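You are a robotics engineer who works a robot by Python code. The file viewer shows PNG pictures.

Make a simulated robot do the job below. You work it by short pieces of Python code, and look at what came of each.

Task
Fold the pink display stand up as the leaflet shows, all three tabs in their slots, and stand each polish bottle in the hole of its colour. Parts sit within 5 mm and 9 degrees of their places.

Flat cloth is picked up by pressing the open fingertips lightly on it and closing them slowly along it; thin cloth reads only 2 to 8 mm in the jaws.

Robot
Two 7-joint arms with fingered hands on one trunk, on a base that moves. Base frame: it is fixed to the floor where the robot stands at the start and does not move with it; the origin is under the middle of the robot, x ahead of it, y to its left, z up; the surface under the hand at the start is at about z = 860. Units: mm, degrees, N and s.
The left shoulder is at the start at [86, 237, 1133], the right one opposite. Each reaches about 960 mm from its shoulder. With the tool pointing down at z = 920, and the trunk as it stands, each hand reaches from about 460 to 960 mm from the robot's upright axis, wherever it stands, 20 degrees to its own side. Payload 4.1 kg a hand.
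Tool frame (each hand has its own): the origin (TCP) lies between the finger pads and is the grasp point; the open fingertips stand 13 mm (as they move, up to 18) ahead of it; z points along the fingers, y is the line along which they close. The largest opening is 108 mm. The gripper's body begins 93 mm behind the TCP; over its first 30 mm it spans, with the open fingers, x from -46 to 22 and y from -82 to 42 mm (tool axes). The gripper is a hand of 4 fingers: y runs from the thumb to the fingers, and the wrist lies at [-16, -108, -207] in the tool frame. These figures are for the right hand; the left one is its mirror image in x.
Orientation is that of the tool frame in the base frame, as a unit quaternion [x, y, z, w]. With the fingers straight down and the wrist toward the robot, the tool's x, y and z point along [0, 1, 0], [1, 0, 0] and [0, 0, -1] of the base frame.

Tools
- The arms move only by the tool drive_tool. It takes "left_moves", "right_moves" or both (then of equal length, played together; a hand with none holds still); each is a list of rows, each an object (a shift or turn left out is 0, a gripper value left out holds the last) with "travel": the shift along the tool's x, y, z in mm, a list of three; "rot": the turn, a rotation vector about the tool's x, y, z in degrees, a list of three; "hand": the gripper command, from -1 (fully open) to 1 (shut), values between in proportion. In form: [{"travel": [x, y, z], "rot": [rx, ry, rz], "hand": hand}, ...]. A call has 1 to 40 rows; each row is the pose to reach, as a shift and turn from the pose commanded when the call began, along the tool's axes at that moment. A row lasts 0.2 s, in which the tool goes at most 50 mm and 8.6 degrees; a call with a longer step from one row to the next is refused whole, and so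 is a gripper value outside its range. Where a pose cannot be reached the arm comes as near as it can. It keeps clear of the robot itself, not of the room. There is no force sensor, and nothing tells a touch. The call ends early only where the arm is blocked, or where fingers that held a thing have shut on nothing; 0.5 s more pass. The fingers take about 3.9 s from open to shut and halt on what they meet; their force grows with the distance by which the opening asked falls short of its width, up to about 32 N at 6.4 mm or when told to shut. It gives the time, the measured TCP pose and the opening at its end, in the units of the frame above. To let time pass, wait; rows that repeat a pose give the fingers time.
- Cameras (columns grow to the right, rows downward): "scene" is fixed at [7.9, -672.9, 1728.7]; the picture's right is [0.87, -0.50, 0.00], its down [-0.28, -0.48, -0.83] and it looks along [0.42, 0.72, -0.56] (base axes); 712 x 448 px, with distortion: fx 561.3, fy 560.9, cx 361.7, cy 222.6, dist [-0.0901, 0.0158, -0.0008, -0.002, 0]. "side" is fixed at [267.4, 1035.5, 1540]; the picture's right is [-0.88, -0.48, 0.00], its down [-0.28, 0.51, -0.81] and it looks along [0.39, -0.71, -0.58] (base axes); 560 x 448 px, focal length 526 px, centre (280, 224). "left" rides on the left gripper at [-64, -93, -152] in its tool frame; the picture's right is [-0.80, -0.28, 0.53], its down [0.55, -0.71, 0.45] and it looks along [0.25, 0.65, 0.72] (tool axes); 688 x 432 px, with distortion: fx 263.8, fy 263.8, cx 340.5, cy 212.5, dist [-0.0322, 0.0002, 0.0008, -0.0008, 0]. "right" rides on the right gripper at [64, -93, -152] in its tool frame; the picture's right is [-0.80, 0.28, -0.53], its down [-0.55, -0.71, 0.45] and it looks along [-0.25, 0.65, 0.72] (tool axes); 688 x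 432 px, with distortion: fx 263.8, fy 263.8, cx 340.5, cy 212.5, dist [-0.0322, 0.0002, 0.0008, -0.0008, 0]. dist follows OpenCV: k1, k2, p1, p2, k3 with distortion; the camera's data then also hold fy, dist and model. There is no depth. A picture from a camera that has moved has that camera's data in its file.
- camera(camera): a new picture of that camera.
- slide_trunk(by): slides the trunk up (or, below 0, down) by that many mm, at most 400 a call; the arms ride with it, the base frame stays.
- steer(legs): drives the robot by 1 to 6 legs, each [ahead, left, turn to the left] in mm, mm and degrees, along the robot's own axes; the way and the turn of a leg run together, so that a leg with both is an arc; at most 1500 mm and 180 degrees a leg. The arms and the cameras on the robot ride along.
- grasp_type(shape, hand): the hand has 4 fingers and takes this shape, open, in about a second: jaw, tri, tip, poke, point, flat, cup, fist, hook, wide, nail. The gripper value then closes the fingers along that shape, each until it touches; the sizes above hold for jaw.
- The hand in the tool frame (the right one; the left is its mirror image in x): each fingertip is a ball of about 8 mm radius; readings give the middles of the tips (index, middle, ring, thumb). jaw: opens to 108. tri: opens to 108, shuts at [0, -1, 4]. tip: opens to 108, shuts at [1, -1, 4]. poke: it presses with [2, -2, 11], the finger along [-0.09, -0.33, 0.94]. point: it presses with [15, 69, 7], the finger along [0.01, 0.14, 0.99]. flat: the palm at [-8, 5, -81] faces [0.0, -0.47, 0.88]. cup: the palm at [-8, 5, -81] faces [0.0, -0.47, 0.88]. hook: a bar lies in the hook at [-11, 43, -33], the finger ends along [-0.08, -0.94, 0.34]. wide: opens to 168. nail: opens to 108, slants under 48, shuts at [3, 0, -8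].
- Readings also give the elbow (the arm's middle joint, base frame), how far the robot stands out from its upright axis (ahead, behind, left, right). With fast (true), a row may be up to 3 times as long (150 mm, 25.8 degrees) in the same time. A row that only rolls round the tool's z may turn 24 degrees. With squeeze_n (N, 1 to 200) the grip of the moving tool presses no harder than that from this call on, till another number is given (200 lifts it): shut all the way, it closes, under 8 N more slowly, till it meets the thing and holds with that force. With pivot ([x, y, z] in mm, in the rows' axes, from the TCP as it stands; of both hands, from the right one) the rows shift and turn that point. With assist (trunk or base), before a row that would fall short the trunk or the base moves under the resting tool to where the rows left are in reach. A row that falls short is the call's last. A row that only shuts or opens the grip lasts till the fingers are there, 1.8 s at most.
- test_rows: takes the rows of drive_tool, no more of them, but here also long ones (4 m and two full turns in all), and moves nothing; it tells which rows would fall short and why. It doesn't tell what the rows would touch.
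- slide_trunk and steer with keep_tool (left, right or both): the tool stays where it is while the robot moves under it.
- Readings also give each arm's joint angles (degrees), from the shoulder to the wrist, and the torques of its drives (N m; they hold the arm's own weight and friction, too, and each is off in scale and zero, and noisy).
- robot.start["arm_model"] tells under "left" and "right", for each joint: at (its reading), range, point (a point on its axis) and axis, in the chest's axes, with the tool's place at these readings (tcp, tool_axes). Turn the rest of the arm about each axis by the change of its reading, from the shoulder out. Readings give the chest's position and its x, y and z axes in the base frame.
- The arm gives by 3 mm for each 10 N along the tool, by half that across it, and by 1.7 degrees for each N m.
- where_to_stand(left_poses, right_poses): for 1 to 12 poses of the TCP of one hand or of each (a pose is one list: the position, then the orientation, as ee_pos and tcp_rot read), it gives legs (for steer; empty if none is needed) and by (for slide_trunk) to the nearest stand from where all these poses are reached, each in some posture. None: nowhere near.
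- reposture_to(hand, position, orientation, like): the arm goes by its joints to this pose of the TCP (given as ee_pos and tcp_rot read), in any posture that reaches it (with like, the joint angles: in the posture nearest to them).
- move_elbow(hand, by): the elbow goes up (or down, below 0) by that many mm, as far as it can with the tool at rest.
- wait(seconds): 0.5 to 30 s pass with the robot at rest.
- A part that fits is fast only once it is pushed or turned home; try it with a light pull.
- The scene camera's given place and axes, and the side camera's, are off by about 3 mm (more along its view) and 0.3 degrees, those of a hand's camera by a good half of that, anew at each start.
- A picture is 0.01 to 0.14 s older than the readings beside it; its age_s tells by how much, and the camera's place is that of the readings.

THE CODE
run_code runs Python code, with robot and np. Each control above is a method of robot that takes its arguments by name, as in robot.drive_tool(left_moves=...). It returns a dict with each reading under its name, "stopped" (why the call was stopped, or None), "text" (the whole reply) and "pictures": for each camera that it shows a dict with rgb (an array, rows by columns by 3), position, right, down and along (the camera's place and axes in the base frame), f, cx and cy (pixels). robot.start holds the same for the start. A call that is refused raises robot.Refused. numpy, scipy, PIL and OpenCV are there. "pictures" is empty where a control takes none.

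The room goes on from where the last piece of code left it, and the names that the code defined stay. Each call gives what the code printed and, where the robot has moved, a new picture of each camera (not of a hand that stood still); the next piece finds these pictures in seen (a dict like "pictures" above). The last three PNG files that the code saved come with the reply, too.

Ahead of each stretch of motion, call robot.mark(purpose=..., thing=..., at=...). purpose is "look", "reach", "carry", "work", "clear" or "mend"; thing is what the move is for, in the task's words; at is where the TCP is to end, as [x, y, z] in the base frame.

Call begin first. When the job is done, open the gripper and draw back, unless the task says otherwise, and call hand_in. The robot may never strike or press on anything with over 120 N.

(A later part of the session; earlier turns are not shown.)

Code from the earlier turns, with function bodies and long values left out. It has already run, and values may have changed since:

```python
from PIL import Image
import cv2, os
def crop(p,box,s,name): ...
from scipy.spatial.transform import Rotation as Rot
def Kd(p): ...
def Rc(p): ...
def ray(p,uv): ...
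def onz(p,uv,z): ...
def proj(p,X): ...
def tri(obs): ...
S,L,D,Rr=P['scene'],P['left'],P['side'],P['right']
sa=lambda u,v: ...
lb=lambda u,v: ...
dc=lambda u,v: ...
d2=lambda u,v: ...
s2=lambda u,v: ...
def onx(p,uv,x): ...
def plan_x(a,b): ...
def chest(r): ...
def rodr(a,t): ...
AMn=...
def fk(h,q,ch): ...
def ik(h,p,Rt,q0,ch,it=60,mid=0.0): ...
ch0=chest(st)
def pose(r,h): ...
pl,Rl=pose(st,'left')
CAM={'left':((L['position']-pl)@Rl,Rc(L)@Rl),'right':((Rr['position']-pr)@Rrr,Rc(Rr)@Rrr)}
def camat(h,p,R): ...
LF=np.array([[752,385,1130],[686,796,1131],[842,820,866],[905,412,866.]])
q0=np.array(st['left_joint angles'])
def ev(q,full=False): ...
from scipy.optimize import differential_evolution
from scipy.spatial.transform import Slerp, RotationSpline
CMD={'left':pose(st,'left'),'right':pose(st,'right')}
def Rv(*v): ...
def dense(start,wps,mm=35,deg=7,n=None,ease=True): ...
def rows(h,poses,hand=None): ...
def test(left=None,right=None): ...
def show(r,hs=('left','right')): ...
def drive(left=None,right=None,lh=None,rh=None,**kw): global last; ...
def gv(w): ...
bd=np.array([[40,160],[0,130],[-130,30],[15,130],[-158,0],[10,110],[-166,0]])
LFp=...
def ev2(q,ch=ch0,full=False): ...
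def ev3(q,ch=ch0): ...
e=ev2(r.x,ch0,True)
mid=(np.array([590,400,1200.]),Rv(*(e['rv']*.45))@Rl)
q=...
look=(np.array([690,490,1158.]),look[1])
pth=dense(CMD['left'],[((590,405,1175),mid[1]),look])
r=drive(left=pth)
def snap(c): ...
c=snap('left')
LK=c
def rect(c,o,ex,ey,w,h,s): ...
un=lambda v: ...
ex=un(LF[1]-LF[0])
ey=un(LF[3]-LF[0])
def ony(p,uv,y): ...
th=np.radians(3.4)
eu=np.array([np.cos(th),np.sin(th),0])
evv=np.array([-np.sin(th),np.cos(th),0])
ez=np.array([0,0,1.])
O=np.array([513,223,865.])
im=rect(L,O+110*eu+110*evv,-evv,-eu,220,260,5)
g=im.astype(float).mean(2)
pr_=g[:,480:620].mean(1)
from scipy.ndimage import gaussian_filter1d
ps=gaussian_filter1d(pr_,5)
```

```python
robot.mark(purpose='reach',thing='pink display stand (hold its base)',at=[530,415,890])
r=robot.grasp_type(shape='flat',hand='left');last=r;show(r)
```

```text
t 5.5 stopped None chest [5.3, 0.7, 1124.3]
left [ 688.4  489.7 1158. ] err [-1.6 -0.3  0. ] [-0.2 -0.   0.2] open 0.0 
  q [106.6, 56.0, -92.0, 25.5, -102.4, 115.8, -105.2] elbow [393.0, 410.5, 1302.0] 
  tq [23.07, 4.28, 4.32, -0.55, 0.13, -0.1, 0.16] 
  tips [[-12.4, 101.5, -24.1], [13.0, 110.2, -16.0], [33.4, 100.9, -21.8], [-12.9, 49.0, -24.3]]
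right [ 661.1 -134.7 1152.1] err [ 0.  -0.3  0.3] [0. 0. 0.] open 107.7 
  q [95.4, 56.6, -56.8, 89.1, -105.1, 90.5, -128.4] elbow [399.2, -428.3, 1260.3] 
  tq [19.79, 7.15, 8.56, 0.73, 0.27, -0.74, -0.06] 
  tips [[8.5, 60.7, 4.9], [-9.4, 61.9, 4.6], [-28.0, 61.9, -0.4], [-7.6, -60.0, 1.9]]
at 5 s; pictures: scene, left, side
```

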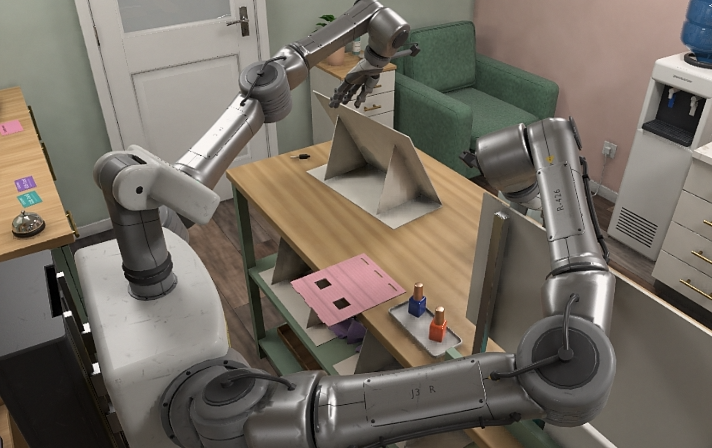

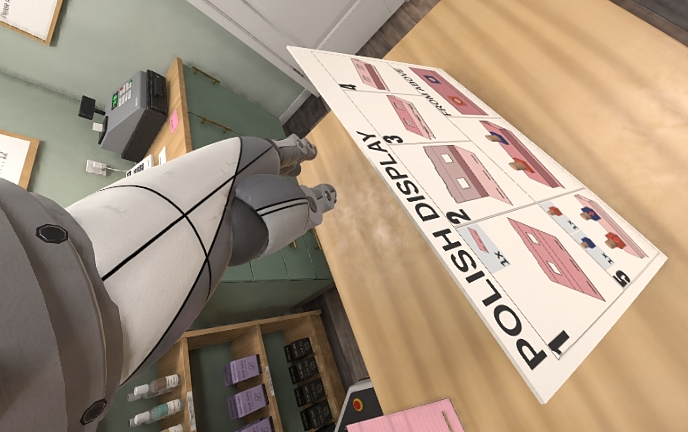

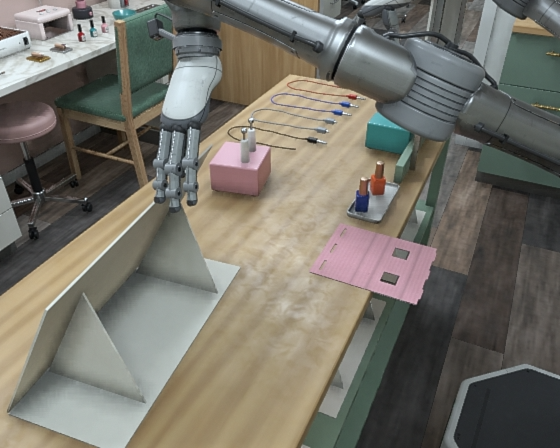

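```python
from scipy.optimize import least_squares
lk=lambda u,v:(335+(u+.5)/8-.5,380+(v+.5)/8-.5)
def adj(c,d):
    c=dict(c);c['position']=np.array(c['position'])+d[:3];M=Rc(c)@Rv(*d[3:]).T;c['right'],c['down'],c['along']=M;return c
FL,FR,NL,NR=(84.5,90),(84.5,-90),(-128,90),(-128,-90)
obs=[(0,FL,sa(377,732)),(0,FR,sa(546,886)),(0,NL,sa(82,849)),(0,NR,sa(235,1026)),
(1,FL,dc(117,791)),(1,FR,dc(305,500)),(1,NL,dc(758,985)),(1,NR,dc(881,652)),
(2,FL,lb(75,748)),(2,FR,lb(454,489)),(2,NL,lb(439,1281)),(2,NR,lb(1026,962)),
(3,FL,lk(908,146)),(3,NL,lk(91,364))]
cams=[S,D,L,LK]
def res(x):
    o=x[:3];t=np.radians(x[3]);s=x[4];a=np.array([np.cos(t),np.sin(t),0]);b=np.array([-a[1],a[0],0])
    d=x[5:].reshape(4,6);out=[]
    for i,uv,px in obs: out+=list((proj(adj(cams[i],d[i]),o+s*(uv[0]*a+uv[1]*b))[0]-px)/.4)
    sg=np.array([[2.5]*3+[.2]*3]*2+[[1.5]*3+[.15]*3]*2)
    return np.r_[out,(d/sg).ravel()]
so=least_squares(res,np.r_[514,223,865,3.4,1,np.zeros(24)])
print(np.round(so.x[:5],3).tolist(),so.cost,np.sqrt(np.diag(np.linalg.inv(so.jac.T@so.jac)))[:5]);print(np.round(so.x[5:].reshape(4,6),2).tolist())
ADJ={'scene':so.x[5:11],'side':so.x[11:17]}
O=so.x[:3].copy();th=np.radians(so.x[3]);eu=np.array([np.cos(th),np.sin(th),0]);evv=np.array([-np.sin(th),np.cos(th),0])
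def W(u,v,z): return O+u*eu+v*evv+z*ez
def C(X): return (np.array(X)-O)@np.array([eu,evv,ez]).T
r=robot.camera(camera='left');print(r['left_fingertips'])
TL=np.array(r['left_fingertips'])
def holdR(beta):
    e1=un(TL[1]-TL[0]);f=un(TL[1]-[10,38,-84]);fp=un(f-(f@e1)*e1);n=np.cross(e1,fp)
    b=np.radians(beta);F=-np.cos(b)*evv-np.sin(b)*ez
    return np.array([eu,F,np.cross(eu,F)]).T@np.array([e1,fp,n])
RH=holdR(46);pH=W(17,84,8)-RH@TL[0]
print(pH,C(pH+TL@RH.T),'wrist',pH+RH@[16,-108,-207],'cam',C(pH+RH@CAM['left'][0]))
def sim(h,poses,q,ch,every=1):
    out=[]
    for i,(p,R) in enumerate(poses):
        q,e1,a,pts=ik(h,p-[4,0,0],R,q,ch);out.append((q,pts))
        if i%every==0 or i==len(poses)-1:print(i,p,q,round(e1),round(a),'elb',pts[3],pts[4],'wr',pts[5])
    return out
pthL=dense(CMD['left'],[((590,460,1130),Slerp([0,1],Rot.from_matrix([CMD['left'][1],RH]))(.25).as_matrix()),(pH+[0,8,25],RH)])
o=sim('left',pthL,last['left_joint angles'],chest(last),2)
test(left=pthL)
```

```text
[513.215, 225.192, 863.39, 3.356, 0.996] 4.31222697404069 [1.3 1.3 1.9 0.1 0. ]
[[0.87, -0.75, -0.61, -0.15, -0.04, -0.13], [-0.21, 0.03, 0.91, 0.02, 0.01, 0.05], [-0.38, 1.62, -0.59, 0.15, 0.07, 0.02], [0.14, -1.36, 0.48, -0.12, 0.02, 0.05]]
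Traceback (most recent call last):
  File "code14", line 24, in <module>
    r=robot.camera(camera='left');print(r['left_fingertips'])
                                        ~^^^^^^^^^^^^^^^^^^^
KeyError: 'left_fingertips'
at 5 s; pictures: none, as the robot has not moved
```

```python
TL=np.array(last['left_fingertips'])
def holdR(beta):
    e1=un(TL[1]-TL[0]);f=un(TL[1]-[10,38,-84]);fp=un(f-(f@e1)*e1);n=np.cross(e1,fp)
    b=np.radians(beta);F=-np.cos(b)*evv-np.sin(b)*ez
    return np.array([eu,F,np.cross(eu,F)]).T@np.array([e1,fp,n])
RH=holdR(46);pH=W(17,84,8)-RH@TL[0]
print(pH,C(pH+TL@RH.T),'wrist',pH+RH@[16,-108,-207],'cam',C(pH+RH@CAM['left'][0]))
def sim(h,poses,q,ch,every=1):
    out=[]
    for i,(p,R) in enumerate(poses):
        q,e1,a,pts=ik(h,p-[4,0,0],R,q,ch);out.append((q,pts))
        if i%every==0 or i==len(poses)-1:print(i,p,q,round(e1),round(a),'elb',pts[3],pts[4],'wr',pts[5])
    return out
def sl(Ra,Rb,t): return Slerp([0,1],Rot.from_matrix([Ra,Rb]))(t).as_matrix()
pthL=dense(CMD['left'],[((590,460,1130),sl(CMD['left'][1],RH,.25)),(pH+[0,8,25],RH)])
o=sim('left',pthL,last['left_joint angles'],chest(last),2)
R0=np.array([evv,eu,-ez]).T
def RR(pitch,yaw=0): return Rv(0,0,yaw)@Rv(*(evv*(pitch-90)))@R0
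TH=np.array([-3.5,-38,2.5])
def thumb_at(u,v,z,R): return (W(u,v,z)-R@TH,R)
def on_panel(h,ang,s,off=9.5):
    a=np.radians(ang);e=np.array([-np.cos(a),np.sin(a)]);n=np.array([np.sin(a),np.cos(a)]);return np.array(h)+s*e-off*n
H1=(0,-1.5);H2=(0,30)
pre=thumb_at(-150,-15,-30,RR(25,45))
pthR=dense(CMD['right'],[((655,-30,1175),CMD['right'][1]),((540,70,1120),RR(75,15)),((385,130,960),RR(45,40)),pre])
o=sim('right',pthR,last['right_joint angles'],chest(last),2)
wp=[]
for ang,pi,ya in [(-5,25,45),(15,28,42),(30,35,36),(45,45,30),(60,55,24),(75,65,18),(90,72,12)]:
    u,z=on_panel(H1,ang,np.interp(ang,[0,45,90],[100,90,82]));wp.append(thumb_at(u,0,z,RR(pi,ya)))
for ang,pi,ya in [(120,78,8),(150,84,4),(180,90,0)]:
    u,z=on_panel(H2,ang,50);wp.append(thumb_at(u,0,z,RR(pi,ya)))
wp.append((W(33,10,16),RR(90)))
print()
o2=sim('right',dense(pre,wp),o[-1][0],chest(last),2)
test(left=pthL);test(right=pthR+wp)
```

```text
[506.  411.5 851.9] [[ 17.   84.    8. ]
 [ 45.   84.    8. ]
 [ 59.   98.4  19.7]
 [  0.2 133.7   7.9]] wrist [ 422.2  495.1 1053.7] cam [-127.9  242.4  111. ]
0 [ 683.4  488.1 1157.2] [ 108.8   57.9 -100.9   30.2  -94.3  113.  -104.5] 0 0 elb [ 387.7  418.3 1308.9] [ 481.9  458.7 1349.6] wr [ 711.5  428.  1381.2]
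2 [ 650.2  478.6 1151.6] [ 111.2   68.5  -99.6   53.3  -93.9  109.4 -101.8] 0 0 elb [ 339.1  470.5 1321.4] [ 441.9  489.5 1356.6] wr [ 661.   410.1 1375. ]
4 [ 615.8  468.7 1142.5] [ 112.7   76.9  -98.4   70.9  -94.6  104.8 -104.1] 0 0 elb [ 295.9  507.  1323.3] [ 401.5  508.6 1355.2] wr [ 605.6  395.1 1364.7]
6 [ 591.6  460.6 1131.2] [ 113.2   83.1  -97.3   83.2  -95.8   99.5 -109.5] 0 0 elb [ 262.6  531.3 1318.8] [ 368.3  521.3 1348.5] wr [ 559.6  387.  1351.7]
8 [ 576.6  454.3 1117.6] [ 112.6   88.1  -96.3   92.   -96.9   93.  -116.8] 0 0 elb [ 235.7  549.1 1311. ] [ 341.1  531.9 1338.4] wr [ 523.4  385.6 1336. ]
10 [ 562.6  448.2 1100.8] [ 111.4   92.9  -95.6   99.5  -97.5   85.5 -125. ] 0 0 elb [ 208.8  564.6 1300.9] [ 314.1  542.8 1325.2] wr [ 490.1  389.1 1316.7]
12 [ 549.8  442.3 1080.8] [ 109.5   97.6  -95.5  105.8  -97.5   76.9 -134.6] 0 0 elb [ 182.1  577.5 1289.7] [ 287.9  553.9 1309.6] wr [ 460.6  397.2 1294.2]
14 [ 538.3  436.8 1057.7] [ 106.9  101.9  -96.3  110.5  -96.6   67.3 -145.7] 0 0 elb [ 156.5  587.3 1278.5] [ 263.5  564.7 1292.4] wr [ 436.2  409.1 1268.5]
16 [ 528.3  431.9 1031.6] [ 103.8  105.6  -98.   113.6  -94.2   56.8 -159.1] 0 0 elb [ 134.1  594.  1268.6] [ 242.6  575.1 1274.1] wr [ 417.7  424.  1240. ]
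18 [ 519.9  427.6 1002.6] [ 141.7  105.5 -145.   115.5  -94.    43.6 -170. ] 7 2 elb [ 123.3  590.4 1281.4] [ 231.7  574.4 1269.5] wr [ 402.9  428.8 1205.2]
20 [513.3 424.  970.7] [ 135.   103.1 -145.   120.  -102.6   33.9 -170. ] 26 7 elb [ 137.   587.4 1285.7] [ 241.2  564.8 1257.7] wr [ 390.1  414.7 1158. ]
22 [508.8 421.4 936. ] [ 126.4   99.  -145.   121.8 -113.3   22.2 -170. ] 43 10 elb [ 162.3  581.7 1289.9] [ 259.4  557.1 1243.8] wr [ 382.   414.2 1105.2]
24 [506.4 419.8 898.6] [ 117.1   94.5 -145.   120.1 -126.     8.7 -170. ] 53 11 elb [ 192.9  575.7 1286.1] [ 281.2  554.7 1223.6] wr [ 378.9  431.7 1050.4]
26 [506.  419.5 876.9] [ 111.6   90.  -145.   112.  -162.   -12.3 -138.5] 53 9 elb [ 222.1  567.4 1282.2] [ 308.2  558.8 1213.9] wr [ 410.4  498.5 1012.5]
0 [ 661.  -121.1 1156.8] [  96.5   54.7  -57.1   87.9 -105.3   91.2 -127.7] 0 0 elb [ 408.6 -419.6 1260.6] [ 483.2 -354.5 1308.9] wr [ 548.8 -136.9 1363.8]
2 [ 658.1  -59.8 1172.6] [ 100.9   47.2  -58.1   83.6 -106.2   93.6 -124.2] 0 0 elb [ 428.4 -368.4 1276.3] [ 497.2 -297.7 1325.3] wr [ 546.2  -75.7 1379.6]
4 [ 643.9   -4.8 1171.4] [ 102.5   42.6  -58.3   85.6 -108.3   92.1 -120.7] 0 0 elb [ 438.  -337.7 1279.9] [ 497.8 -258.  1327. ] wr [ 522.3  -29.9 1372.1]
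6 [ 590.5   41.  1147.6] [ 101.8   41.4  -58.2   99.5 -112.5   89.3 -112.6] 0 0 elb [ 441.8 -331.6 1274.4] [ 479.5 -236.3 1314.7] wr [ 452.2   -4.9 1333.8]
8 [ 533.7   73.2 1115.9] [ 101.1   39.6  -59.   113.5 -119.3   87.9 -103.7] 0 0 elb [ 447.1 -322.  1266.5] [ 459.5 -216.7 1296.6] wr [ 382.9    3.9 1284.5]
10 [ 478.8   91.8 1075. ] [  98.7   37.2  -61.2  129.  -131.8   88.5  -92.4] 0 0 elb [ 455.6 -311.5 1246.4] [ 439.4 -203.7 1262.4] wr [ 317.9   -9.4 1216.2]
12 [ 424.8  105.8 1024.2] [ 114.9   30.7  -84.7  142.  -147.9   87.1  -62.3] 0 0 elb [ 434.1 -239.  1326.3] [ 393.4 -144.5 1286.9] wr [ 261.8  -25.4 1134.7]
14 [388.9 124.1 971.6] [ 168.   -21.  -118.4  142.  -153.9   91.3   21.1] 12 2 elb [ 149.6  101.2 1351.3] [ 170.7   91.6 1243.6] wr [ 233.3  -31.7 1055.1]
16 [376.4 158.7 922. ] [ 140.1  -21.  -118.7  134.8 -162.   113.    -5. ] 4 1 elb [ 278.9   80.1 1283.3] [ 254.7   83.4 1175.9] wr [224.  -13.1 965.2]
18 [371.1 204.3 877.8] [ 134.1  -21.  -113.9  125.8 -162.   113.   -15.9] 35 9 elb [ 299.1   74.6 1262.2] [ 265.6   97.8 1159.9] wr [211.4  41.6 939.5]
19 [370.9 214.1 868.9] [ 133.2  -21.  -113.1  124.3 -162.   113.   -17.5] 43 11 elb [ 301.8   73.8 1259.1] [ 267.3  100.2 1157.8] wr [209.7  50.8 936.7]

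0 [387.  220.  869.5] [ 132.8  -21.  -114.3  122.9 -162.   113.   -16.9] 43 11 elb [ 303.9   72.9 1257.1] [ 271.8  100.8 1155.4] wr [217.4  54.3 932.9]
2 [423.9 232.7 896.2] [ 133.8  -21.  -116.8  120.3 -162.   113.   -14.6] 33 8 elb [ 301.6   73.5 1260.4] [ 277.5  103.3 1157.1] wr [238.   60.7 930.7]
4 [443.4 235.7 935.2] [ 140.3  -16.6 -116.6  118.1 -158.3   96.9  -13.4] 0 0 elb [ 289.4   63.6 1305. ] [ 280.5  103.1 1202.6] wr [269.1  79.  970.3]
6 [469.2 238.3 950.9] [ 143.1   -7.4 -112.3  114.3 -147.6   77.4  -22.2] 0 0 elb [ 295.6   26.8 1356.7] [ 295.5   88.3 1265.3] wr [ 287.3  110.  1032.6]
8 [498.5 238.9 958.6] [ 144.    -1.6 -112.3  105.3 -132.5   58.9  -35.1] 0 0 elb [ 301.3   -1.5 1383.6] [ 317.3   76.9 1307.9] wr [ 321.6  142.3 1083.5]
10 [532.8 237.6 958.4] [ 142.4    0.7 -116.1   92.4 -110.5   46.   -55. ] 0 0 elb [ 314.7  -16.5 1384.9] [ 351.1   69.9 1327. ] wr [ 370.4  174.4 1118.8]
12 [583.3 236.1 939.1] [ 132.2    2.2 -118.4   75.8  -88.5   44.6  -81.6] 0 0 elb [ 366.   -39.6 1343.9] [ 420.5   47.9 1305.1] wr [ 448.5  200.1 1129.8]
14 [592.2 234.2 893.1] [ 124.1    0.2 -118.3   67.4  -81.2   48.   -89.4] 0 0 elb [ 394.2  -41.8 1295.7] [ 453.9   43.8 1260.4] wr [ 481.1  211.7 1100. ]
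16 [545.6 237.1 879.4] [ 127.9   -1.8 -118.3   74.4  -83.3   47.2  -79.9] 0 0 elb [ 376.1  -24.4 1309. ] [ 426.   63. 1264.] wr [ 434.5  214.6 1086.3]
left hand would fall short: row 20, 21, 22, 23, 24, 25, 26, 27 (row 20: joint 7 at its end (1 is at the shoulder); short by 17.0 mm and 8.0 degrees; another posture of the arm reaches the last pose; with assist the robot looks for a place from which the rows are in reach)
left fingertips at the last pose, as now bent (base frame): [[525.0, 317.0, 897.0], [551.0, 318.0, 896.0], [567.0, 333.0, 909.0], [504.0, 366.0, 897.0]]
right hand would fall short: row 14, 15, 16, 17, 18, 19, 20, 21, 22, 23, 24 (row 14: joint 4 at its end (1 is at the shoulder); short by 21.0 mm and 3.0 degrees; another posture of the arm reaches the last pose; with assist the robot looks for a place from which the rows are in reach)
right fingertips at the last pose, as now bent (base frame): [[605.0, 249.0, 876.0], [607.0, 230.0, 876.0], [608.0, 213.0, 880.0], [484.0, 226.0, 878.0]]
at 5 s; pictures: scene, side
```

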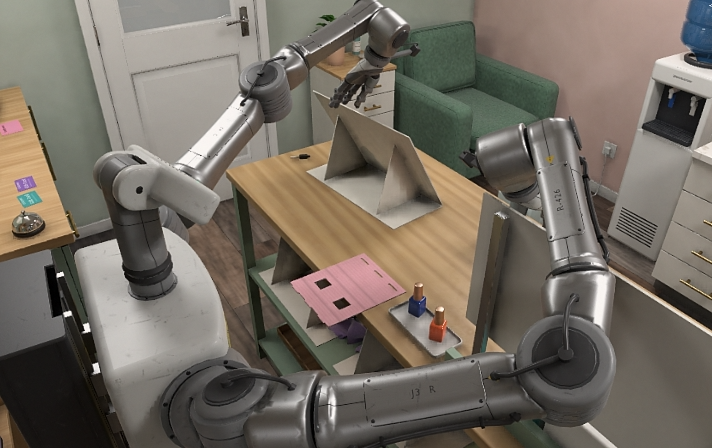

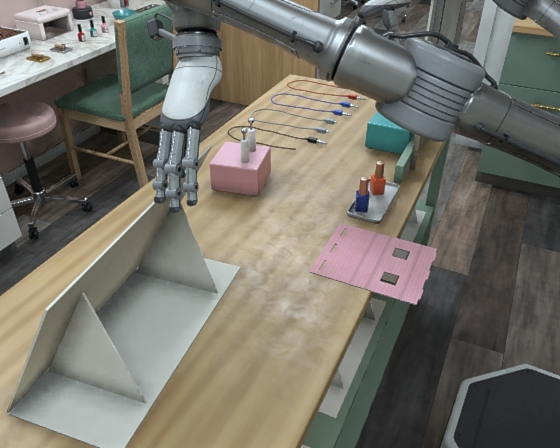

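```python
ch=chest(last)
rng=np.random.default_rng(0)
def sols(h,ps,n=60):
    out=[]
    rg=AMn[h]['rg']
    for i in range(n):
        q=rng.uniform([-20,0,-130,30,-160,0,-170],[140,120,60,130,30,110,100])
        q,e,a,pts=ik(h,ps[0]-[4,0,0],ps[1],q,ch,it=80)
        if e<1 and a<.5 and q[5]>0 and not any(np.abs(q-o[0]).max()<12 for o in out):out.append((q,pts))
    out.sort(key=lambda o:o[1][3][2])
    for q,pts in out:print(q,'elb',pts[3],pts[4],'wr',pts[5])
    return out
print('hold');sols('left',(pH,RH))
print('pre');sols('right',pre)
print('vertical');sols('right',wp[6])
print('over');sols('right',wp[9])
print('end');_=sols('right',wp[-1])
```

```text
hold
[  14.3   29.3   35.3  106.2 -117.9  111.4  104.9] elb [192.2 436.8 817.1] [276.3 486.3 868.3] wr [ 418.2  495.4 1053.8]
[   6.2   47.5   19.7  104.6 -102.1   90.   112.9] elb [137.9 526.8 878.8] [239.4 551.5 914.1] wr [ 418.2  495.4 1053.8]
[  2.3  62.5   7.9 104.1 -90.9  72.5 115. ] elb [113.6 580.2 953.3] [222.3 590.2 968.5] wr [ 418.2  495.4 1053.8]
[  1.7  79.3  -7.4 104.4 -77.4  53.3 112.7] elb [ 108.2  614.  1050.2] [ 217.8  614.7 1038.4] wr [ 418.2  495.4 1053.8]
[  8.3  91.7 -26.2 105.8 -63.6  38.8 105.9] elb [ 119.   620.3 1127.3] [ 223.7  619.1 1092.8] wr [ 418.2  495.4 1053.8]
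[ 32.1 100.  -60.  108.8 -48.1  27.7  94.1] elb [ 136.   613.8 1186. ] [ 232.5  613.4 1132.8] wr [ 418.2  495.4 1053.8]
[101.9   9.5 135.5 128.2 110.3 102.9 -13.2] elb [ 471.3  186.5 1194.5] [ 456.4  282.7 1142.8] wr [ 418.3  495.5 1053.8]
[ 43.  101.1 -73.3 109.7 -43.9  25.4  90.3] elb [ 140.6  611.2 1198.4] [ 234.7  611.1 1140.9] wr [ 418.2  495.4 1053.8]
[ 57.3 101.9 -90.3 110.8 -39.2  23.   85.6] elb [ 145.8  608.  1211.2] [ 237.   608.2 1149.2] wr [ 418.2  495.5 1053.8]
[  72.   101.9 -107.5  111.7  -34.1   20.8   80.5] elb [ 151.   604.6 1222.9] [ 239.1  604.9 1156.7] wr [ 418.2  495.4 1053.9]
[  86.4  101.3 -124.4  112.6  -27.7   18.6   74.1] elb [ 156.6  600.6 1234.9] [ 241.3  600.9 1164.3] wr [ 418.2  495.5 1053.8]
[  99.1  100.2 -139.7  113.8  -19.3   16.2   65.9] elb [ 162.8  595.9 1247.6] [ 243.6  595.7 1172.6] wr [ 418.3  495.4 1053.9]
[110.6  19.3 144.9 128.1 105.1  88.4 -17.3] elb [ 458.2  228.6 1266.8] [ 447.9  311.2 1194.5] wr [ 418.3  495.5 1053.8]
[-47.5 136.1   1.6 123.5  65.6  15.9  -3.4] elb [ 213.6  526.3 1327.9] [ 275.4  523.8 1236.6] wr [ 418.3  495.5 1053.8]
pre
[  -6.7    2.3  -47.6  118.3 -162.    10.8  159.7] elb [  46.9 -231.5  741.1] [ 124.  -153.5  751.7] wr [224.   29.  858.3]
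[ -11.2   -1.2  -48.4  112.2 -128.2    7.   120.7] elb [  17.7 -206.9  745.2] [  96.  -129.4  743.4] wr [224.   29.  858.3]
[ -13.9   -3.3  -49.4  110.4 -113.1    7.1  102.4] elb [   0.9 -191.9  749.4] [  79.1 -114.4  743.9] wr [224.   29.  858.3]
[ -24.9  -12.   -46.1  109.2 -100.7   18.2   79.8] elb [ -55.  -131.2  776.7] [ 32.3 -65.3 763.4] wr [224.   29.  858.3]
[ -35.5  -21.   -41.9  108.9 -102.5   31.5   72.2] elb [-90.2 -69.8 816.8] [  4.9 -19.4 792.8] wr [224.   29.  858.3]
vertical
[  75.9    2.4  -52.4   98.8 -162.   101.7 -112.9] elb [ 449.7 -139.3 1036.7] [ 458.7  -36.1 1074.4] wr [ 376.3  177.6 1121.3]
[  96.     9.5  -71.3   95.4 -141.6   89.6  -90.9] elb [ 465.2 -140.9 1170. ] [ 469.1  -30.8 1172.8] wr [ 376.3  177.5 1121.3]
[ 111.6   10.5  -86.7   93.6 -129.1   76.8  -77.6] elb [ 441.  -116.7 1263.9] [ 450.    -9.2 1241.3] wr [ 376.2  177.4 1121.3]
[ 127.1    7.5 -102.1   92.1 -118.1   61.8  -66.5] elb [ 389.4  -73.6 1339. ] [ 410.4   25.5 1295.7] wr [ 376.3  177.5 1121.3]
[ 167.6  -20.  -141.3   89.4  -82.4    9.9  -50.4] elb [ 162.8   92.4 1360.7] [ 240.   152.1 1309.5] wr [ 376.3  177.5 1121.3]
[ 148.3   -3.3 -122.6   90.5 -103.6   37.4  -53.8] elb [ 280.8    9.4 1391.2] [ 328.    89.9 1332.6] wr [ 376.2  177.3 1121.2]
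over
[  74.2   -3.5  -43.2   73.3 -158.3   99.8 -118.7] elb [ 435.4 -107.7 1023.3] [ 486.7  -14.6 1052.2] wr [ 489.8  211.3 1112.3]
[  81.5    0.9  -53.8   71.2 -145.6   94.4 -110.5] elb [ 451.7 -118.2 1069.6] [ 500.1  -21.  1088. ] wr [ 489.7  211.3 1112.3]
[  96.4    5.6  -75.4   68.2 -122.9   80.7  -98.6] elb [ 458.6 -116.2 1162.3] [ 506.4  -16.9 1160.1] wr [ 489.8  211.3 1112.3]
[ 107.1    6.   -91.3   66.9 -107.6   69.2  -93.4] elb [ 445.3  -98.6 1223.2] [ 496.2   -2.2 1207.6] wr [ 489.7  211.2 1112.2]
[ 123.7    1.3 -117.1   66.2  -80.8   49.1  -91.9] elb [ 397.5  -48.4 1297.2] [ 459.    37.4 1265.5] wr [ 489.7  211.3 1112.3]
[ 138.    -8.3 -142.3   69.2  -43.3   29.4 -105.1] elb [ 330.3   14.8 1329.8] [ 406.7   83.  1289.2] wr [ 489.8  211.3 1112.3]
end
[  69.7   -4.7  -47.2   82.1 -160.3  104.9 -113.3] elb [ 424.  -108.1  993.6] [ 461.6   -9.2 1024.4] wr [ 434.5  214.6 1086.3]
[  87.     2.8  -67.3   78.1 -135.3   92.2  -95.6] elb [ 456.7 -118.  1100.7] [ 487.5  -12.3 1105.4] wr [ 434.4  214.6 1086.3]
[ 100.7    4.8  -83.9   76.1 -118.4   78.9  -86.3] elb [ 452.7 -102.8 1183.7] [ 484.5    1.5 1168.5] wr [ 434.5  214.6 1086.3]
[ 118.7    2.  -106.2   74.6  -96.6   58.9  -79.8] elb [ 411.9  -57.6 1275. ] [ 453.3   37.6 1238.1] wr [ 434.4  214.4 1086.3]
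[ 141.8  -10.9 -137.9   76.2  -53.    28.2  -90.5] elb [ 306.    33.7 1334.8] [ 373.2  104.1 1283.1] wr [ 434.6  214.5 1086.3]
[ 146.6  -15.  -145.    78.7  -35.3   21.3 -101.4] elb [ 278.    54.9 1334.9] [ 352.3  116.8 1282.1] wr [ 434.5  214.6 1086.3]
at 5 s; pictures: none, as the robot has not moved
```

```python
print('note',tri([(S,(10,127)),(LK,(174,121))]))
for z in (900,950):print('desk corner',onz(S,(74,238),z),onz(S,(0,255),z))
print('shelf foot',onz(LK,(318,312),0),onz(LK,(340,385),0),onz(LK,(345,400),0))
print('base',[onz(LK,uv,250) for uv in [(349,388),(368,379),(333,430)]])
crop(LK,(90,280,480,432),4,'a.png')
def best(h,ps,chh,seeds):
    b=None;rg=AMn[h]['rg']
    for s in seeds:
        q,e,a,pts=ik(h,ps[0]-[4,0,0],ps[1],s,chh,it=50,mid=.1)
        if e<1 and a<.5:
            m=np.minimum(q-rg[:,0],rg[:,1]-q).min()
            if b is None or m>b[0]:b=(round(m),q,pts[3])
    return b
for dx,dy,dz in [(-60,150,0),(-60,230,0),(-60,230,100),(-60,300,100)]:
    chh=(ch[0]+[dx,dy,dz],ch[1]);print(dx,dy,dz)
    print('  hold',best('left',(pH,RH),chh,[[2,70,0,104,-85,60,113]]))
    print('  pre',best('right',pre,chh,[[30,30,-50,110,-120,40,-100],[60,30,-70,110,-150,60,-100],[10,30,-30,110,-100,30,-150]]))
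    print('  vert',best('right',wp[6],chh,[[95,40,-60,95,-110,85,-110]]))
    print('  end',best('right',wp[-1],chh,[[95,40,-60,95,-110,85,-110]]))
```

```text
note (array([-193.5, 1651.6,  883.5]), [4.0, 4.0])
desk corner [-58.3 714.3 900. ] [-237.6  730.3  900. ]
desk corner [-54.3 630.6 950. ] [-222.8  645.6  950. ]
shelf foot [-387.8  662.9    0. ] [-373.8  246.3    0. ] [-368.1  170.1    0. ]
base [array([-105.3,  263.6,  250. ]), array([  9.6, 278.9, 250. ]), array([-264.4,  117.6,  250. ])]
-60 150 0
  hold (33, array([  27.3,   62.3,  -21.6,  108.2, -101.7,   63.2,  139.4]), array([174.5, 708.7, 981. ]))
  pre None
  vert (25, array([  91.7,   32.9,  -74.4,  109.5, -139.3,   79.8,  -94.1]), array([ 409.3, -148.4, 1186.2]))
  end (34, array([  88.3,   26.1,  -76.9,   92.2, -126.1,   80.5,  -95.7]), array([ 416. , -111.9, 1148.9]))
-60 230 0
  hold (20, array([  34.8,   54.6,  -27.5,  111.8, -111.6,   67.3,  151.8]), array([224.9, 750.1, 963.2]))
  pre (3, array([   0.2,   41.2,  -31.9,  130.7, -160.8,    1.2, -164.1]), array([  38.8, -249.4,  825.6]))
  vert (25, array([  86.5,   44.9,  -71.6,  118. , -139.3,   77.3,  -97.9]), array([ 385.8, -151.6, 1177.1]))
  end (35, array([  84.2,   37.4,  -75.3,  101.6, -126.7,   79.5,  -98.1]), array([ 401.6, -111.5, 1145.4]))
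-60 230 100
  hold (27, array([  26.4,   49.6,  -30.2,  106.1, -118.1,   59.2,  144.5]), array([ 192.2,  735.6, 1010.7]))
  pre (2, array([  -0.8,   39.7,  -39.7,  114.9, -161.7,  -15.5, -169.2]), array([  29.4, -238.7,  916.6]))
  vert (12, array([  77.7,   40.9,  -77.5,  116.7, -152.4,   75.2,  -93.7]), array([ 388.5, -145.4, 1210.2]))
  end (27, array([  76.4,   33.4,  -80.1,   98.2, -136.6,   74.6,  -95.1]), array([ 399.3, -102.8, 1183.3]))
-60 300 100
  hold (19, array([  30.7,   41.5,  -33.6,  107.1, -126.9,   63.9,  152.6]), array([226.3, 760. , 989.6]))
  pre (3, array([  -3.2,   48.8,  -36.2,  114.8, -161.4,  -22.6, -162.9]), array([  16.1, -215.7,  957.4]))
  vert (12, array([  72.6,   51.7,  -74.4,  121.8, -152.4,   70.1,  -98. ]), array([ 351.9, -145.4, 1207.7]))
  end (27, array([  72.5,   43.2,  -78.1,  104.1, -137.2,   72. ,  -98.9]), array([ 374.7,  -99.3, 1182.9]))
at 5 s; pictures: a.png
```

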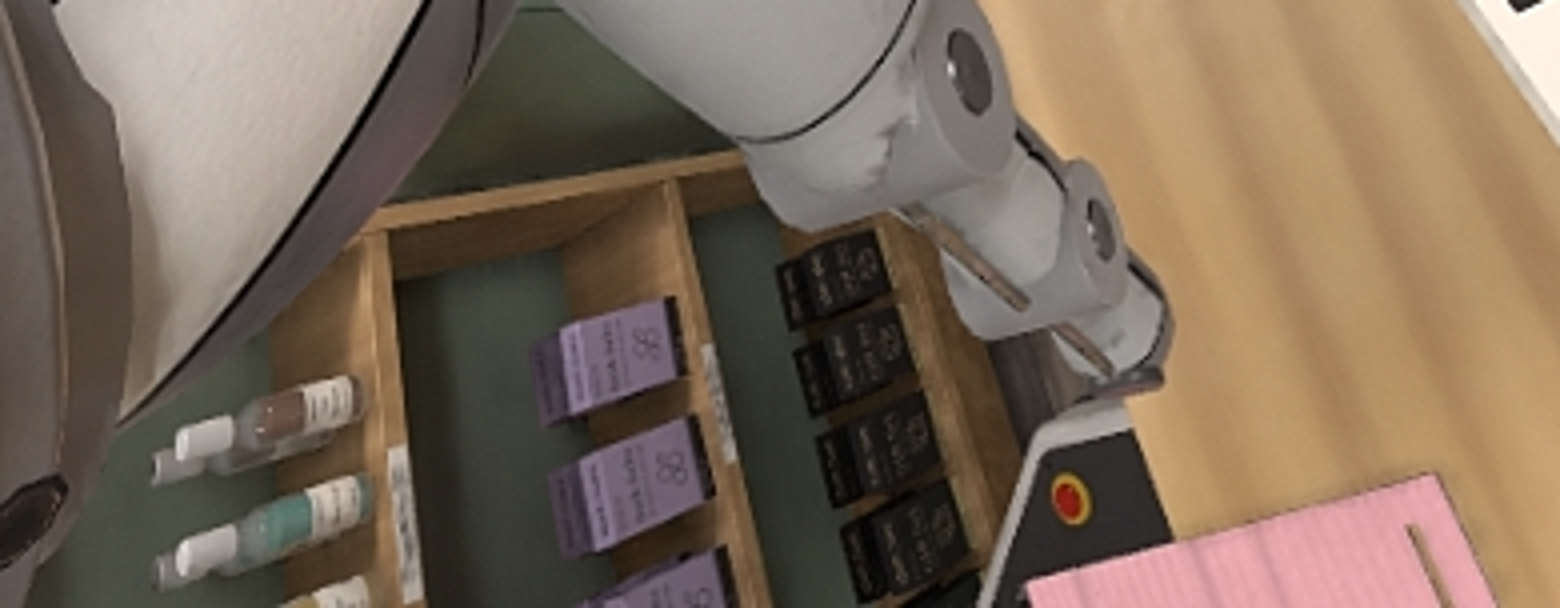

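```python
def best(h,ps,chh,seeds):
    b=None;rg=AMn[h]['rg']
    for s in seeds:
        q,e,a,pts=ik(h,ps[0]-[4,0,0],ps[1],s,chh,it=40,mid=.1)
        if e<1 and a<.5 and q[5]>15 and q[6]<0:
            m=np.minimum(q-rg[:,0],rg[:,1]-q).min()
            if b is None or m>b[0]:b=(round(m),q.round(),pts[3].round(),pts[5].round())
    return b
sd=[[95,40,-60,95,-110,85,-110],[110,50,-100,120,-130,70,-70],[50,50,-50,110,-130,50,-100],[20,50,-30,110,-100,40,-130],[70,70,-80,120,-120,40,-100]]
for dx,dy,dz in [(-20,100,0),(-20,220,0),(-20,100,-120),(-20,220,-120)]:
    chh=(ch[0]+[dx,dy,dz],ch[1]);print(dx,dy,dz)
    print('  hold',[x.round() if np.ndim(x) else round(x) for x in ik('left',pH,RH,[2,70,0,104,-85,60,113],chh,mid=.1)[:3]])
    for n,ps in [('near 55/0',thumb_at(-120,0,-25,RR(55,0))),('near 50/30',thumb_at(-120,0,-25,RR(50,30))),('near 40/45',thumb_at(-115,0,-25,RR(40,45))),('near 35/60',thumb_at(-115,0,-25,RR(35,60))),('side 45/70',thumb_at(-90,-70,-25,RR(45,70))),('side 35/90',thumb_at(-90,-70,-25,RR(35,90))),('vert',wp[6]),('end',wp[-1])]:
        print('  ',n,best('right',ps,chh,sd))
```

```text
-20 100 0
  hold [array([ 17.,  68., -14., 111., -96.,  61., 133.]), 0, 0]
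   near 55/0 (7, array([ 114.,   -5., -105.,  115., -136.,  108.,  -32.]), array([ 388.,   74., 1227.]), array([213., 195., 970.]))
   near 50/30 (3, array([ 125.,   -9., -120.,  129., -161.,   99.,  -19.]), array([ 349.,  107., 1271.]), array([239., 104., 954.]))
   near 40/45 None
   near 35/60 (6, array([  25.,   30.,  -49.,  124., -158.,   20., -162.]), array([ 238., -295.,  824.]), array([311.,  23., 901.]))
   side 45/70 None
   side 35/90 None
   vert (34, array([ 113.,   24.,  -94.,  107., -130.,   71.,  -72.]), array([ 425.,  -99., 1300.]), array([ 376.,  178., 1121.]))
   end (41, array([ 106.,   18.,  -96.,   90., -113.,   69.,  -81.]), array([ 442.,  -79., 1242.]), array([ 434.,  215., 1086.]))
-20 220 0
  hold [array([  30.,   57.,  -25.,  118., -112.,   67.,  154.]), 0, 0]
   near 55/0 (7, array([ 117.,   -2., -118.,  132., -137.,  108.,  -12.]), array([ 390.,  179., 1252.]), array([213., 195., 970.]))
   near 50/30 None
   near 40/45 (5, array([   8.,   37.,  -33.,  137., -159.,   30., -163.]), array([ 133., -233.,  815.]), array([267.,  56., 919.]))
   near 35/60 None
   side 45/70 None
   side 35/90 None
   vert (21, array([ 111.,   41.,  -97.,  123., -135.,   69.,  -72.]), array([ 412.,  -95., 1310.]), array([ 376.,  178., 1121.]))
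   end (37, array([ 105.,   35., -100.,  107., -118.,   65.,  -79.]), array([ 435.,  -67., 1263.]), array([ 434.,  215., 1086.]))
-20 100 -120
  hold [array([ 27.,  76., -11., 112., -86.,  69., 139.]), 0, 0]
   near 55/0 (7, array([ 123.,    7.,  -92.,  122., -129.,  108.,  -42.]), array([ 383.,   22., 1198.]), array([213., 195., 970.]))
   near 50/30 (5, array([ 116.,   19.,  -94.,  138., -159.,   96.,  -54.]), array([ 418.,  -62., 1185.]), array([239., 104., 954.]))
   near 40/45 None
   near 35/60 (7, array([  39.,   30.,  -42.,  135., -157.,   40., -148.]), array([ 320., -281.,  760.]), array([311.,  23., 901.]))
   side 45/70 (15, array([  65.,   55.,  -62.,  129., -142.,   17., -134.]), array([ 366., -376.,  965.]), array([379., -43., 937.]))
   side 35/90 None
   vert (40, array([ 123.,   31.,  -89.,  104., -115.,   69.,  -84.]), array([ 388., -128., 1250.]), array([ 376.,  178., 1121.]))
   end (44, array([ 116.,   24.,  -92.,   90., -101.,   71.,  -89.]), array([ 416.,  -97., 1200.]), array([ 434.,  215., 1086.]))
-20 220 -120
  hold [array([  44.,   63.,  -23.,  119., -100.,   75.,  161.]), 0, 0]
   near 55/0 (4, array([ 128.,   15., -104.,  140., -129.,  104.,  -26.]), array([ 373.,   99., 1246.]), array([213., 195., 970.]))
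   near 50/30 None
   near 40/45 None
   near 35/60 (5, array([  30.,   52.,  -34.,  139., -139.,   23., -154.]), array([ 249., -293.,  813.]), array([311.,  23., 901.]))
   side 45/70 None
   side 35/90 None
   vert (25, array([ 122.,   49.,  -93.,  119., -117.,   64.,  -86.]), array([ 361., -125., 1258.]), array([ 376.,  178., 1121.]))
   end (38, array([ 115.,   41.,  -96.,  106., -103.,   67.,  -90.]), array([ 400.,  -89., 1217.]), array([ 434.,  215., 1086.]))
at 5 s; pictures: none, as the robot has not moved
```

```python
BP=np.array([[542+.055*s,-120-s,z] for s in np.arange(0,500,10) for z in np.arange(1030,1290,8)]+[[522,-175,z] for z in np.arange(860,1280,8)])
def bclear(p,R,pts):
    seg=lambda a,b,n:[a+(b-a)*t for t in np.linspace(0,1,n)]
    hp=np.array([pts[3]]+seg(pts[4],pts[5],6)+[pts[6]]+list(p+np.array([[-10,-40,-130],[-10,0,-100],[-10,35,-85],[-7,-55,-30],[-7,-61,2],[-28,62,0],[64,-93,-152]])@R.T))
    rad=np.array([70]+[45]*6+[40,35,40,35,12,9,9,20])
    d=np.linalg.norm(hp[:,None]-BP,axis=2).min(1)-rad;return round(d.min()),int(d.argmin())
def simR(poses,q,every=2):
    for i,(p,R) in enumerate(poses):
        q,e1,a,pts=ik('right',p-[4,0,0],R,q,ch)
        if i%every==0 or i==len(poses)-1:print(i,p.round(),q.round(),round(e1),round(a),'elb',pts[3].round(),'wr',pts[5].round(),bclear(p,R,pts+[4,0,0]))
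    return q
def tip_at(u,v,z,R,t): return (W(u,v,z)-R@np.array(t,float),R)
TW=[-10,96,-16]
pre=tip_at(-85,-115,-25,RR(80,75),TW)
pthR=dense(CMD['right'],[((657,-40,1178),CMD['right'][1]),((580,60,1130),RR(90,15)),((440,60,980),RR(88,50)),pre])
q=simR(pthR,last['right_joint angles'])
wp=[tip_at(-85,-72,-25,RR(80,75),TW)]
for ang,pi,ya,v in [(20,80,70,-68),(40,80,55,-55),(60,85,45,-30),(90,90,35,0)]:
    u,z=on_panel(H1,ang,87);wp.append(tip_at(u,v,z,RR(pi,ya),TW))
for ang,pi,ya,t in [(120,90,25,[-10,90,-12]),(150,90,12,[-10,80,-6]),(180,90,0,[-10,70,0])]:
    u,z=on_panel(H2,ang,55);wp.append(tip_at(u,0,z,RR(pi,ya),t))
wp.append((W(33,10,16),RR(90)))
print();q=simR(dense(pre,wp),q)
test(right=pthR+wp)
hov=(pH+[0,8,25],RH)
qa=np.array(last['left_joint angles'])
for seed in ([2,70,0,104,-85,60,113],[2,70,0,104,95,-60,-67],[32,100,-60,108,-48,28,94],[32,100,-60,108,132,-28,-86]):
    qb=ik('left',hov[0]-[4,0,0],RH,seed,ch)[0];print(qb)
    Rp=None;tot=0;o=[]
    for t in np.linspace(0,1,11):
        x,R,pts,_=fk('left',qa+(qb-qa)*t,ch);hp=np.r_[x+TL@R.T,[x+R@CAM['left'][0]]]
        if Rp is not None:tot+=np.degrees(Rot.from_matrix(R@Rp.T).magnitude())
        Rp=R;o.append((hp[1].round().tolist(),round(np.linalg.norm(hp[:,None]-LFp,axis=2).min())))
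    print('  ',round(tot),o)
```

```text
0 [ 661. -122. 1158.] [  97.   55.  -57.   88. -105.   91. -128.] 0 0 elb [ 408. -420. 1261.] wr [ 549. -138. 1365.] (14, 3)
2 [ 659.  -63. 1176.] [ 101.   48.  -58.   83. -106.   94. -125.] 0 0 elb [ 427. -370. 1278.] wr [ 547.  -79. 1383.] (20, 2)
4 [ 644.   -0. 1171.] [ 103.   41.  -58.   82. -106.   93. -124.] 0 0 elb [ 441. -330. 1279.] wr [ 534.  -27. 1378.] (13, 1)
6 [ 597.   54. 1142.] [ 101.   37.  -58.   89. -106.   90. -123.] 0 0 elb [ 450. -308. 1266.] wr [ 493.   11. 1349.] (0, 2)
8 [ 550.   60. 1106.] [  97.   39.  -57.  100. -105.   86. -124.] 0 0 elb [ 453. -327. 1242.] wr [ 454.   -2. 1312.] (-7, 2)
10 [ 495.   60. 1058.] [  92.   41.  -57.  112. -106.   81. -126.] 0 0 elb [ 454. -346. 1210.] wr [ 412.  -21. 1262.] (13, 2)
12 [ 450.   60. 1002.] [  86.   41.  -58.  121. -110.   75. -130.] 0 0 elb [ 455. -360. 1170.] wr [ 383.  -37. 1205.] (26, 0)
14 [428.  57. 943.] [  78.   42.  -62.  125. -114.   66. -138.] 0 0 elb [ 447. -381. 1122.] wr [ 377.  -57. 1142.] (35, 0)
16 [413.  41. 879.] [  69.   45.  -66.  127. -119.   55. -150.] 0 0 elb [ 423. -418. 1073.] wr [ 377.  -88. 1072.] (54, 1)
18 [407.  22. 819.] [  62.   49.  -73.  123. -118.   41. -166.] 0 0 elb [ 396. -449. 1043.] wr [ 387. -119. 1005.] (71, 1)
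19 [407.  18. 806.] [  62.   50.  -75.  122. -116.   38. -170.] 0 0 elb [ 393. -454. 1042.] wr [ 390. -125.  991.] (73, 1)

0 [406.  33. 806.] [  62.   47.  -74.  121. -118.   39. -168.] 0 0 elb [ 401. -439. 1036.] wr [ 390. -109.  991.] (67, 4)
2 [400.  65. 831.] [  64.   42.  -70.  123. -123.   48. -158.] 0 0 elb [ 418. -407. 1030.] wr [ 376.  -77. 1016.] (58, 1)
4 [389.  82. 868.] [  65.   36.  -64.  130. -133.   65. -137.] 0 0 elb [ 433. -371. 1027.] wr [ 336.  -53. 1053.] (49, 0)
6 [391. 117. 900.] [  70.   25.  -60.  128. -134.   84. -123.] 0 0 elb [ 458. -293. 1037.] wr [ 318.    5. 1093.] (20, 0)
8 [418. 168. 932.] [  78.   15.  -57.  114. -131.   94. -117.] 0 0 elb [ 469. -214. 1067.] wr [ 339.   85. 1137.] (-7, 0)
10 [452. 196. 933.] [  80.   10.  -57.  104. -134.   98. -110.] 0 0 elb [ 466. -176. 1075.] wr [ 359.  133. 1140.] (-18, 0)
12 [480. 220. 921.] [  82.    4.  -58.   95. -139.  102. -102.] 0 0 elb [ 459. -140. 1074.] wr [ 374.  179. 1127.] (-1, 0)
14 [509. 236. 896.] [  81.    0.  -59.   85. -143.  103.  -97.] 0 0 elb [ 450. -115. 1065.] wr [ 398.  213. 1103.] (19, 0)
16 [546. 237. 879.] [  81.    1.  -60.   79. -144.   98. -101.] 0 0 elb [ 450. -118. 1060.] wr [ 434.  215. 1086.] (18, 0)
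every row is in reach
right fingertips at the last pose, as now bent (base frame): [[605.0, 249.0, 876.0], [607.0, 230.0, 876.0], [608.0, 213.0, 880.0], [484.0, 226.0, 878.0]]
[  1.5  73.7   2.3 103.9 -81.4  63.8 114.6]
   200 [([657.0, 597.0, 1155.0], 46), ([664.0, 575.0, 1057.0], 44), ([655.0, 544.0, 969.0], 71), ([636.0, 505.0, 896.0], 24), ([613.0, 461.0, 842.0], 37), ([592.0, 418.0, 809.0], 100), ([576.0, 380.0, 797.0], 170), ([567.0, 350.0, 805.0], 238), ([561.0, 331.0, 827.0], 298), ([557.0, 322.0, 859.0], 292), ([549.0, 320.0, 896.0], 282)]
[ -2.3  78.    3.7 127.   90.1 -58.6 -41.3]
   295 [([657.0, 597.0, 1155.0], 46), ([747.0, 497.0, 1035.0], 11), ([793.0, 370.0, 984.0], 28), ([812.0, 273.0, 1006.0], 105), ([820.0, 241.0, 1067.0], 76), ([825.0, 270.0, 1121.0], 25), ([823.0, 331.0, 1135.0], 56), ([805.0, 383.0, 1101.0], 13), ([761.0, 399.0, 1035.0], 31), ([678.0, 373.0, 959.0], 137), ([549.0, 320.0, 896.0], 282)]
[ 32.4 102.5 -58.5 109.  -45.2  30.1  93. ]
   206 [([657.0, 597.0, 1155.0], 46), ([663.0, 603.0, 1077.0], 35), ([658.0, 594.0, 1002.0], 65), ([642.0, 572.0, 936.0], 44), ([622.0, 538.0, 884.0], 18), ([601.0, 496.0, 850.0], 80), ([582.0, 450.0, 834.0], 150), ([567.0, 405.0, 836.0], 222), ([558.0, 367.0, 851.0], 289), ([552.0, 338.0, 873.0], 285), ([549.0, 320.0, 896.0], 282)]
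[ 43.6 105.3 -61.2 128.7 105.4 -26.7 -47.4]
   279 [([657.0, 597.0, 1155.0], 46), ([719.0, 529.0, 1069.0], 15), ([750.0, 435.0, 1029.0], 21), ([759.0, 348.0, 1037.0], 39), ([758.0, 294.0, 1079.0], 69), ([759.0, 282.0, 1127.0], 70), ([763.0, 304.0, 1150.0], 47), ([760.0, 338.0, 1130.0], 11), ([734.0, 360.0, 1066.0], 45), ([667.0, 355.0, 977.0], 137), ([549.0, 320.0, 896.0], 282)]
at 5 s; pictures: scene, side
```

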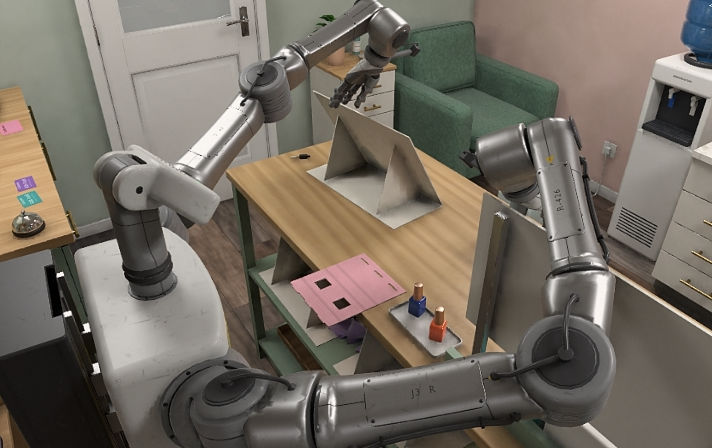

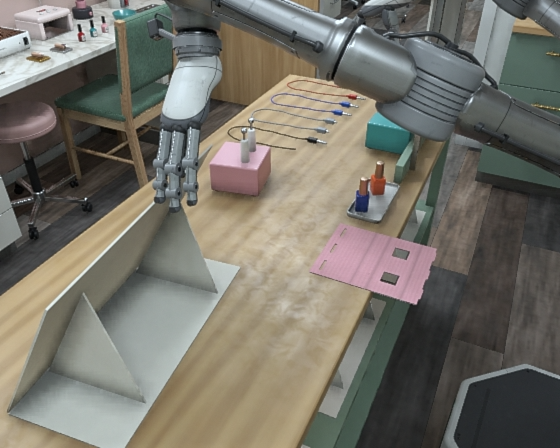

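```python
print('floor line',onz(LK,(336,366),0),onz(LK,(346,392),0),'board edge',onz(LK,(312,333),70),onz(LK,(337,420),70))
chA=chest(last)
def shifted(dx,dy,hd): return (chA[0]+[dx,dy,0],Rv(0,0,hd)@chA[1])
ch=chA
exitR=[((658,-50,1178),CMD['right'][1]),((610,20,1180),RR(90,5))]
pE=dense(CMD['right'],exitR,n=8);qE=simR(pE,last['right_joint angles'],1)
dx,dy,hd=-10,210,-3
ch=shifted(dx,dy,hd)
x,R,_,_=fk('right',qE,ch);s0=(x+[4,0,0],R);print(s0[0])
for pi,ya in [(80,60),(90,60)]:
    pre=tip_at(-95,-112,-28,RR(pi,ya),TW)
    print();q=simR(dense(s0,[((470,120,1040),RR(90,35)),pre]),qE,3)
    wp=[tip_at(-85,-72,-28,RR(pi,ya),TW)]
    for ang,pi,ya,v in [(20,pi,ya-3,-68),(40,pi,ya-10,-55),(60,90,42,-30),(90,90,35,0)]:
        u,z=on_panel(H1,ang,87);wp.append(tip_at(u,v,z,RR(pi,ya),TW))
    for ang,pi,ya,t in [(120,90,25,[-10,90,-12]),(150,90,12,[-10,80,-6]),(180,90,0,[-10,70,0])]:
        u,z=on_panel(H2,ang,55);wp.append(tip_at(u,0,z,RR(pi,ya),t))
    wp.append((W(33,10,16),RR(90)))
    q=simR(dense(pre,wp),q,3)
```

```text
floor line [-364.3  344.     0. ] [-345.3  206.2    0. ] board edge [-414.5  554.7   70. ] [-397.3  103.7   70. ]
0 [ 661. -124. 1156.] [  96.   55.  -57.   88. -105.   91. -128.] 0 0 elb [ 407. -422. 1260.] wr [ 549. -140. 1363.] (13, 3)
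1 [ 661. -104. 1164.] [  98.   53.  -57.   86. -105.   92. -127.] 0 0 elb [ 415. -405. 1267.] wr [ 549. -120. 1372.] (17, 3)
2 [ 660.  -77. 1173.] [ 100.   49.  -58.   84. -106.   93. -126.] 0 0 elb [ 423. -382. 1274.] wr [ 548.  -93. 1380.] (20, 2)
3 [ 658.  -52. 1178.] [ 102.   46.  -58.   82. -106.   94. -124.] 0 0 elb [ 430. -360. 1280.] wr [ 546.  -67. 1385.] (21, 1)
4 [ 651.  -27. 1179.] [ 102.   44.  -58.   82. -106.   94. -124.] 0 0 elb [ 435. -345. 1282.] wr [ 540.  -48. 1386.] (19, 1)
5 [ 634.   -4. 1180.] [ 103.   42.  -58.   84. -105.   94. -124.] 0 0 elb [ 438. -334. 1284.] wr [ 524.  -30. 1387.] (22, 1)
6 [ 618.   12. 1180.] [ 104.   41.  -57.   85. -105.   94. -122.] 0 0 elb [ 439. -326. 1286.] wr [ 509.  -17. 1387.] (25, 1)
7 [ 610.   20. 1180.] [ 104.   41.  -57.   86. -104.   94. -122.] 0 0 elb [ 440. -322. 1287.] wr [ 501.  -12. 1387.] (26, 1)
[ 600.1  198.4 1180. ]

0 [ 591.  194. 1173.] [ 103.   42.  -57.   89. -104.   93. -122.] 0 0 elb [ 411. -145. 1282.] wr [ 482.  164. 1380.] (42, 0)
3 [ 527.  158. 1114.] [  93.   51.  -53.  108. -101.   86. -127.] 0 0 elb [ 392. -217. 1238.] wr [ 429.  102. 1321.] (46, 1)
6 [ 471.  121. 1041.] [  80.   60.  -51.  122.  -99.   76. -140.] 0 0 elb [ 355. -282. 1183.] wr [ 392.   41. 1248.] (69, 1)
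9 [427.  86. 960.] [  65.   69.  -50.  133. -104.   62. -150.] 0 0 elb [ 294. -341. 1132.] wr [ 355.  -16. 1160.] (121, 3)
12 [392.  52. 871.] [  47.   76.  -54.  135. -108.   43. -168.] 0 0 elb [ 220. -381. 1096.] wr [ 330.  -69. 1062.] (159, 4)
15 [375.  30. 803.] [  71.   80.  -99.  131. -116.   14. -170.] 0 0 elb [ 240. -372. 1167.] wr [ 321. -104.  988.] (158, 5)
0 [378.  46. 803.] [  68.   78.  -93.  131. -120.   18. -165.] 0 0 elb [ 250. -368. 1152.] wr [325. -89. 988.] (154, 4)
3 [379.  84. 862.] [  67.   75.  -77.  139. -124.   35. -146.] 0 0 elb [ 266. -359. 1147.] wr [ 312.  -45. 1047.] (156, 3)
6 [395. 142. 922.] [  79.   57.  -68.  137. -116.   67. -124.] 0 0 elb [ 366. -273. 1163.] wr [ 323.   55. 1129.] (82, 1)
9 [453. 196. 933.] [  84.   44.  -68.  126. -120.   79. -108.] 0 0 elb [ 416. -194. 1164.] wr [ 359.  133. 1140.] (34, 0)
12 [491. 231. 909.] [  85.   33.  -70.  116. -126.   92.  -90.] 0 0 elb [ 443. -123. 1146.] wr [ 381.  203. 1116.] (21, 0)
15 [546. 237. 879.] [  83.   31.  -72.  106. -129.   87.  -94.] 0 0 elb [ 444. -116. 1127.] wr [ 434.  215. 1086.] (24, 0)

0 [ 592.  194. 1173.] [ 103.   42.  -57.   89. -104.   93. -122.] 0 0 elb [ 411. -145. 1282.] wr [ 482.  164. 1380.] (42, 0)
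3 [ 529.  159. 1115.] [  93.   51.  -53.  107. -101.   87. -127.] 0 0 elb [ 393. -214. 1239.] wr [ 431.  105. 1322.] (46, 1)
6 [ 473.  123. 1045.] [  81.   59.  -51.  121.  -99.   76. -139.] 0 0 elb [ 358. -279. 1186.] wr [ 393.   44. 1252.] (66, 1)
9 [429.  86. 968.] [  68.   67.  -51.  131. -101.   66. -150.] 0 0 elb [ 309. -330. 1141.] wr [ 363.   -4. 1175.] (109, 2)
12 [392.  51. 883.] [  54.   73.  -55.  134. -104.   54. -166.] 0 0 elb [ 250. -367. 1104.] wr [ 342.  -48. 1090.] (143, 4)
15 [373.  27. 819.] [  77.   78.  -97.  132. -109.   27. -170.] 0 0 elb [ 260. -360. 1183.] wr [ 335.  -77. 1026.] (144, 4)
0 [376.  42. 819.] [  76.   75.  -95.  132. -112.   30. -165.] 0 0 elb [ 276. -351. 1177.] wr [ 338.  -62. 1026.] (137, 3)
3 [377.  82. 881.] [  82.   72.  -86.  138. -113.   42. -146.] 0 0 elb [ 301. -330. 1197.] wr [ 327.  -17. 1088.] (128, 2)
6 [413. 164. 931.] [  90.   54.  -76.  134. -116.   63. -116.] 0 0 elb [ 384. -239. 1211.] wr [ 337.   82. 1138.] (73, 1)
9 [465. 207. 929.] [  92.   42.  -76.  123. -120.   77.  -98.] 0 0 elb [ 423. -167. 1205.] wr [ 366.  153. 1136.] (25, 0)
12 [508. 236. 897.] [  91.   32.  -79.  112. -124.   86.  -85.] 0 0 elb [ 445. -107. 1180.] wr [ 397.  213. 1103.] (24, 0)
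14 [546. 237. 879.] [  90.   32.  -80.  106. -125.   81.  -90.] 0 0 elb [ 445. -108. 1167.] wr [ 434.  215. 1086.] (23, 0)
at 5 s; pictures: none, as the robot has not moved
```

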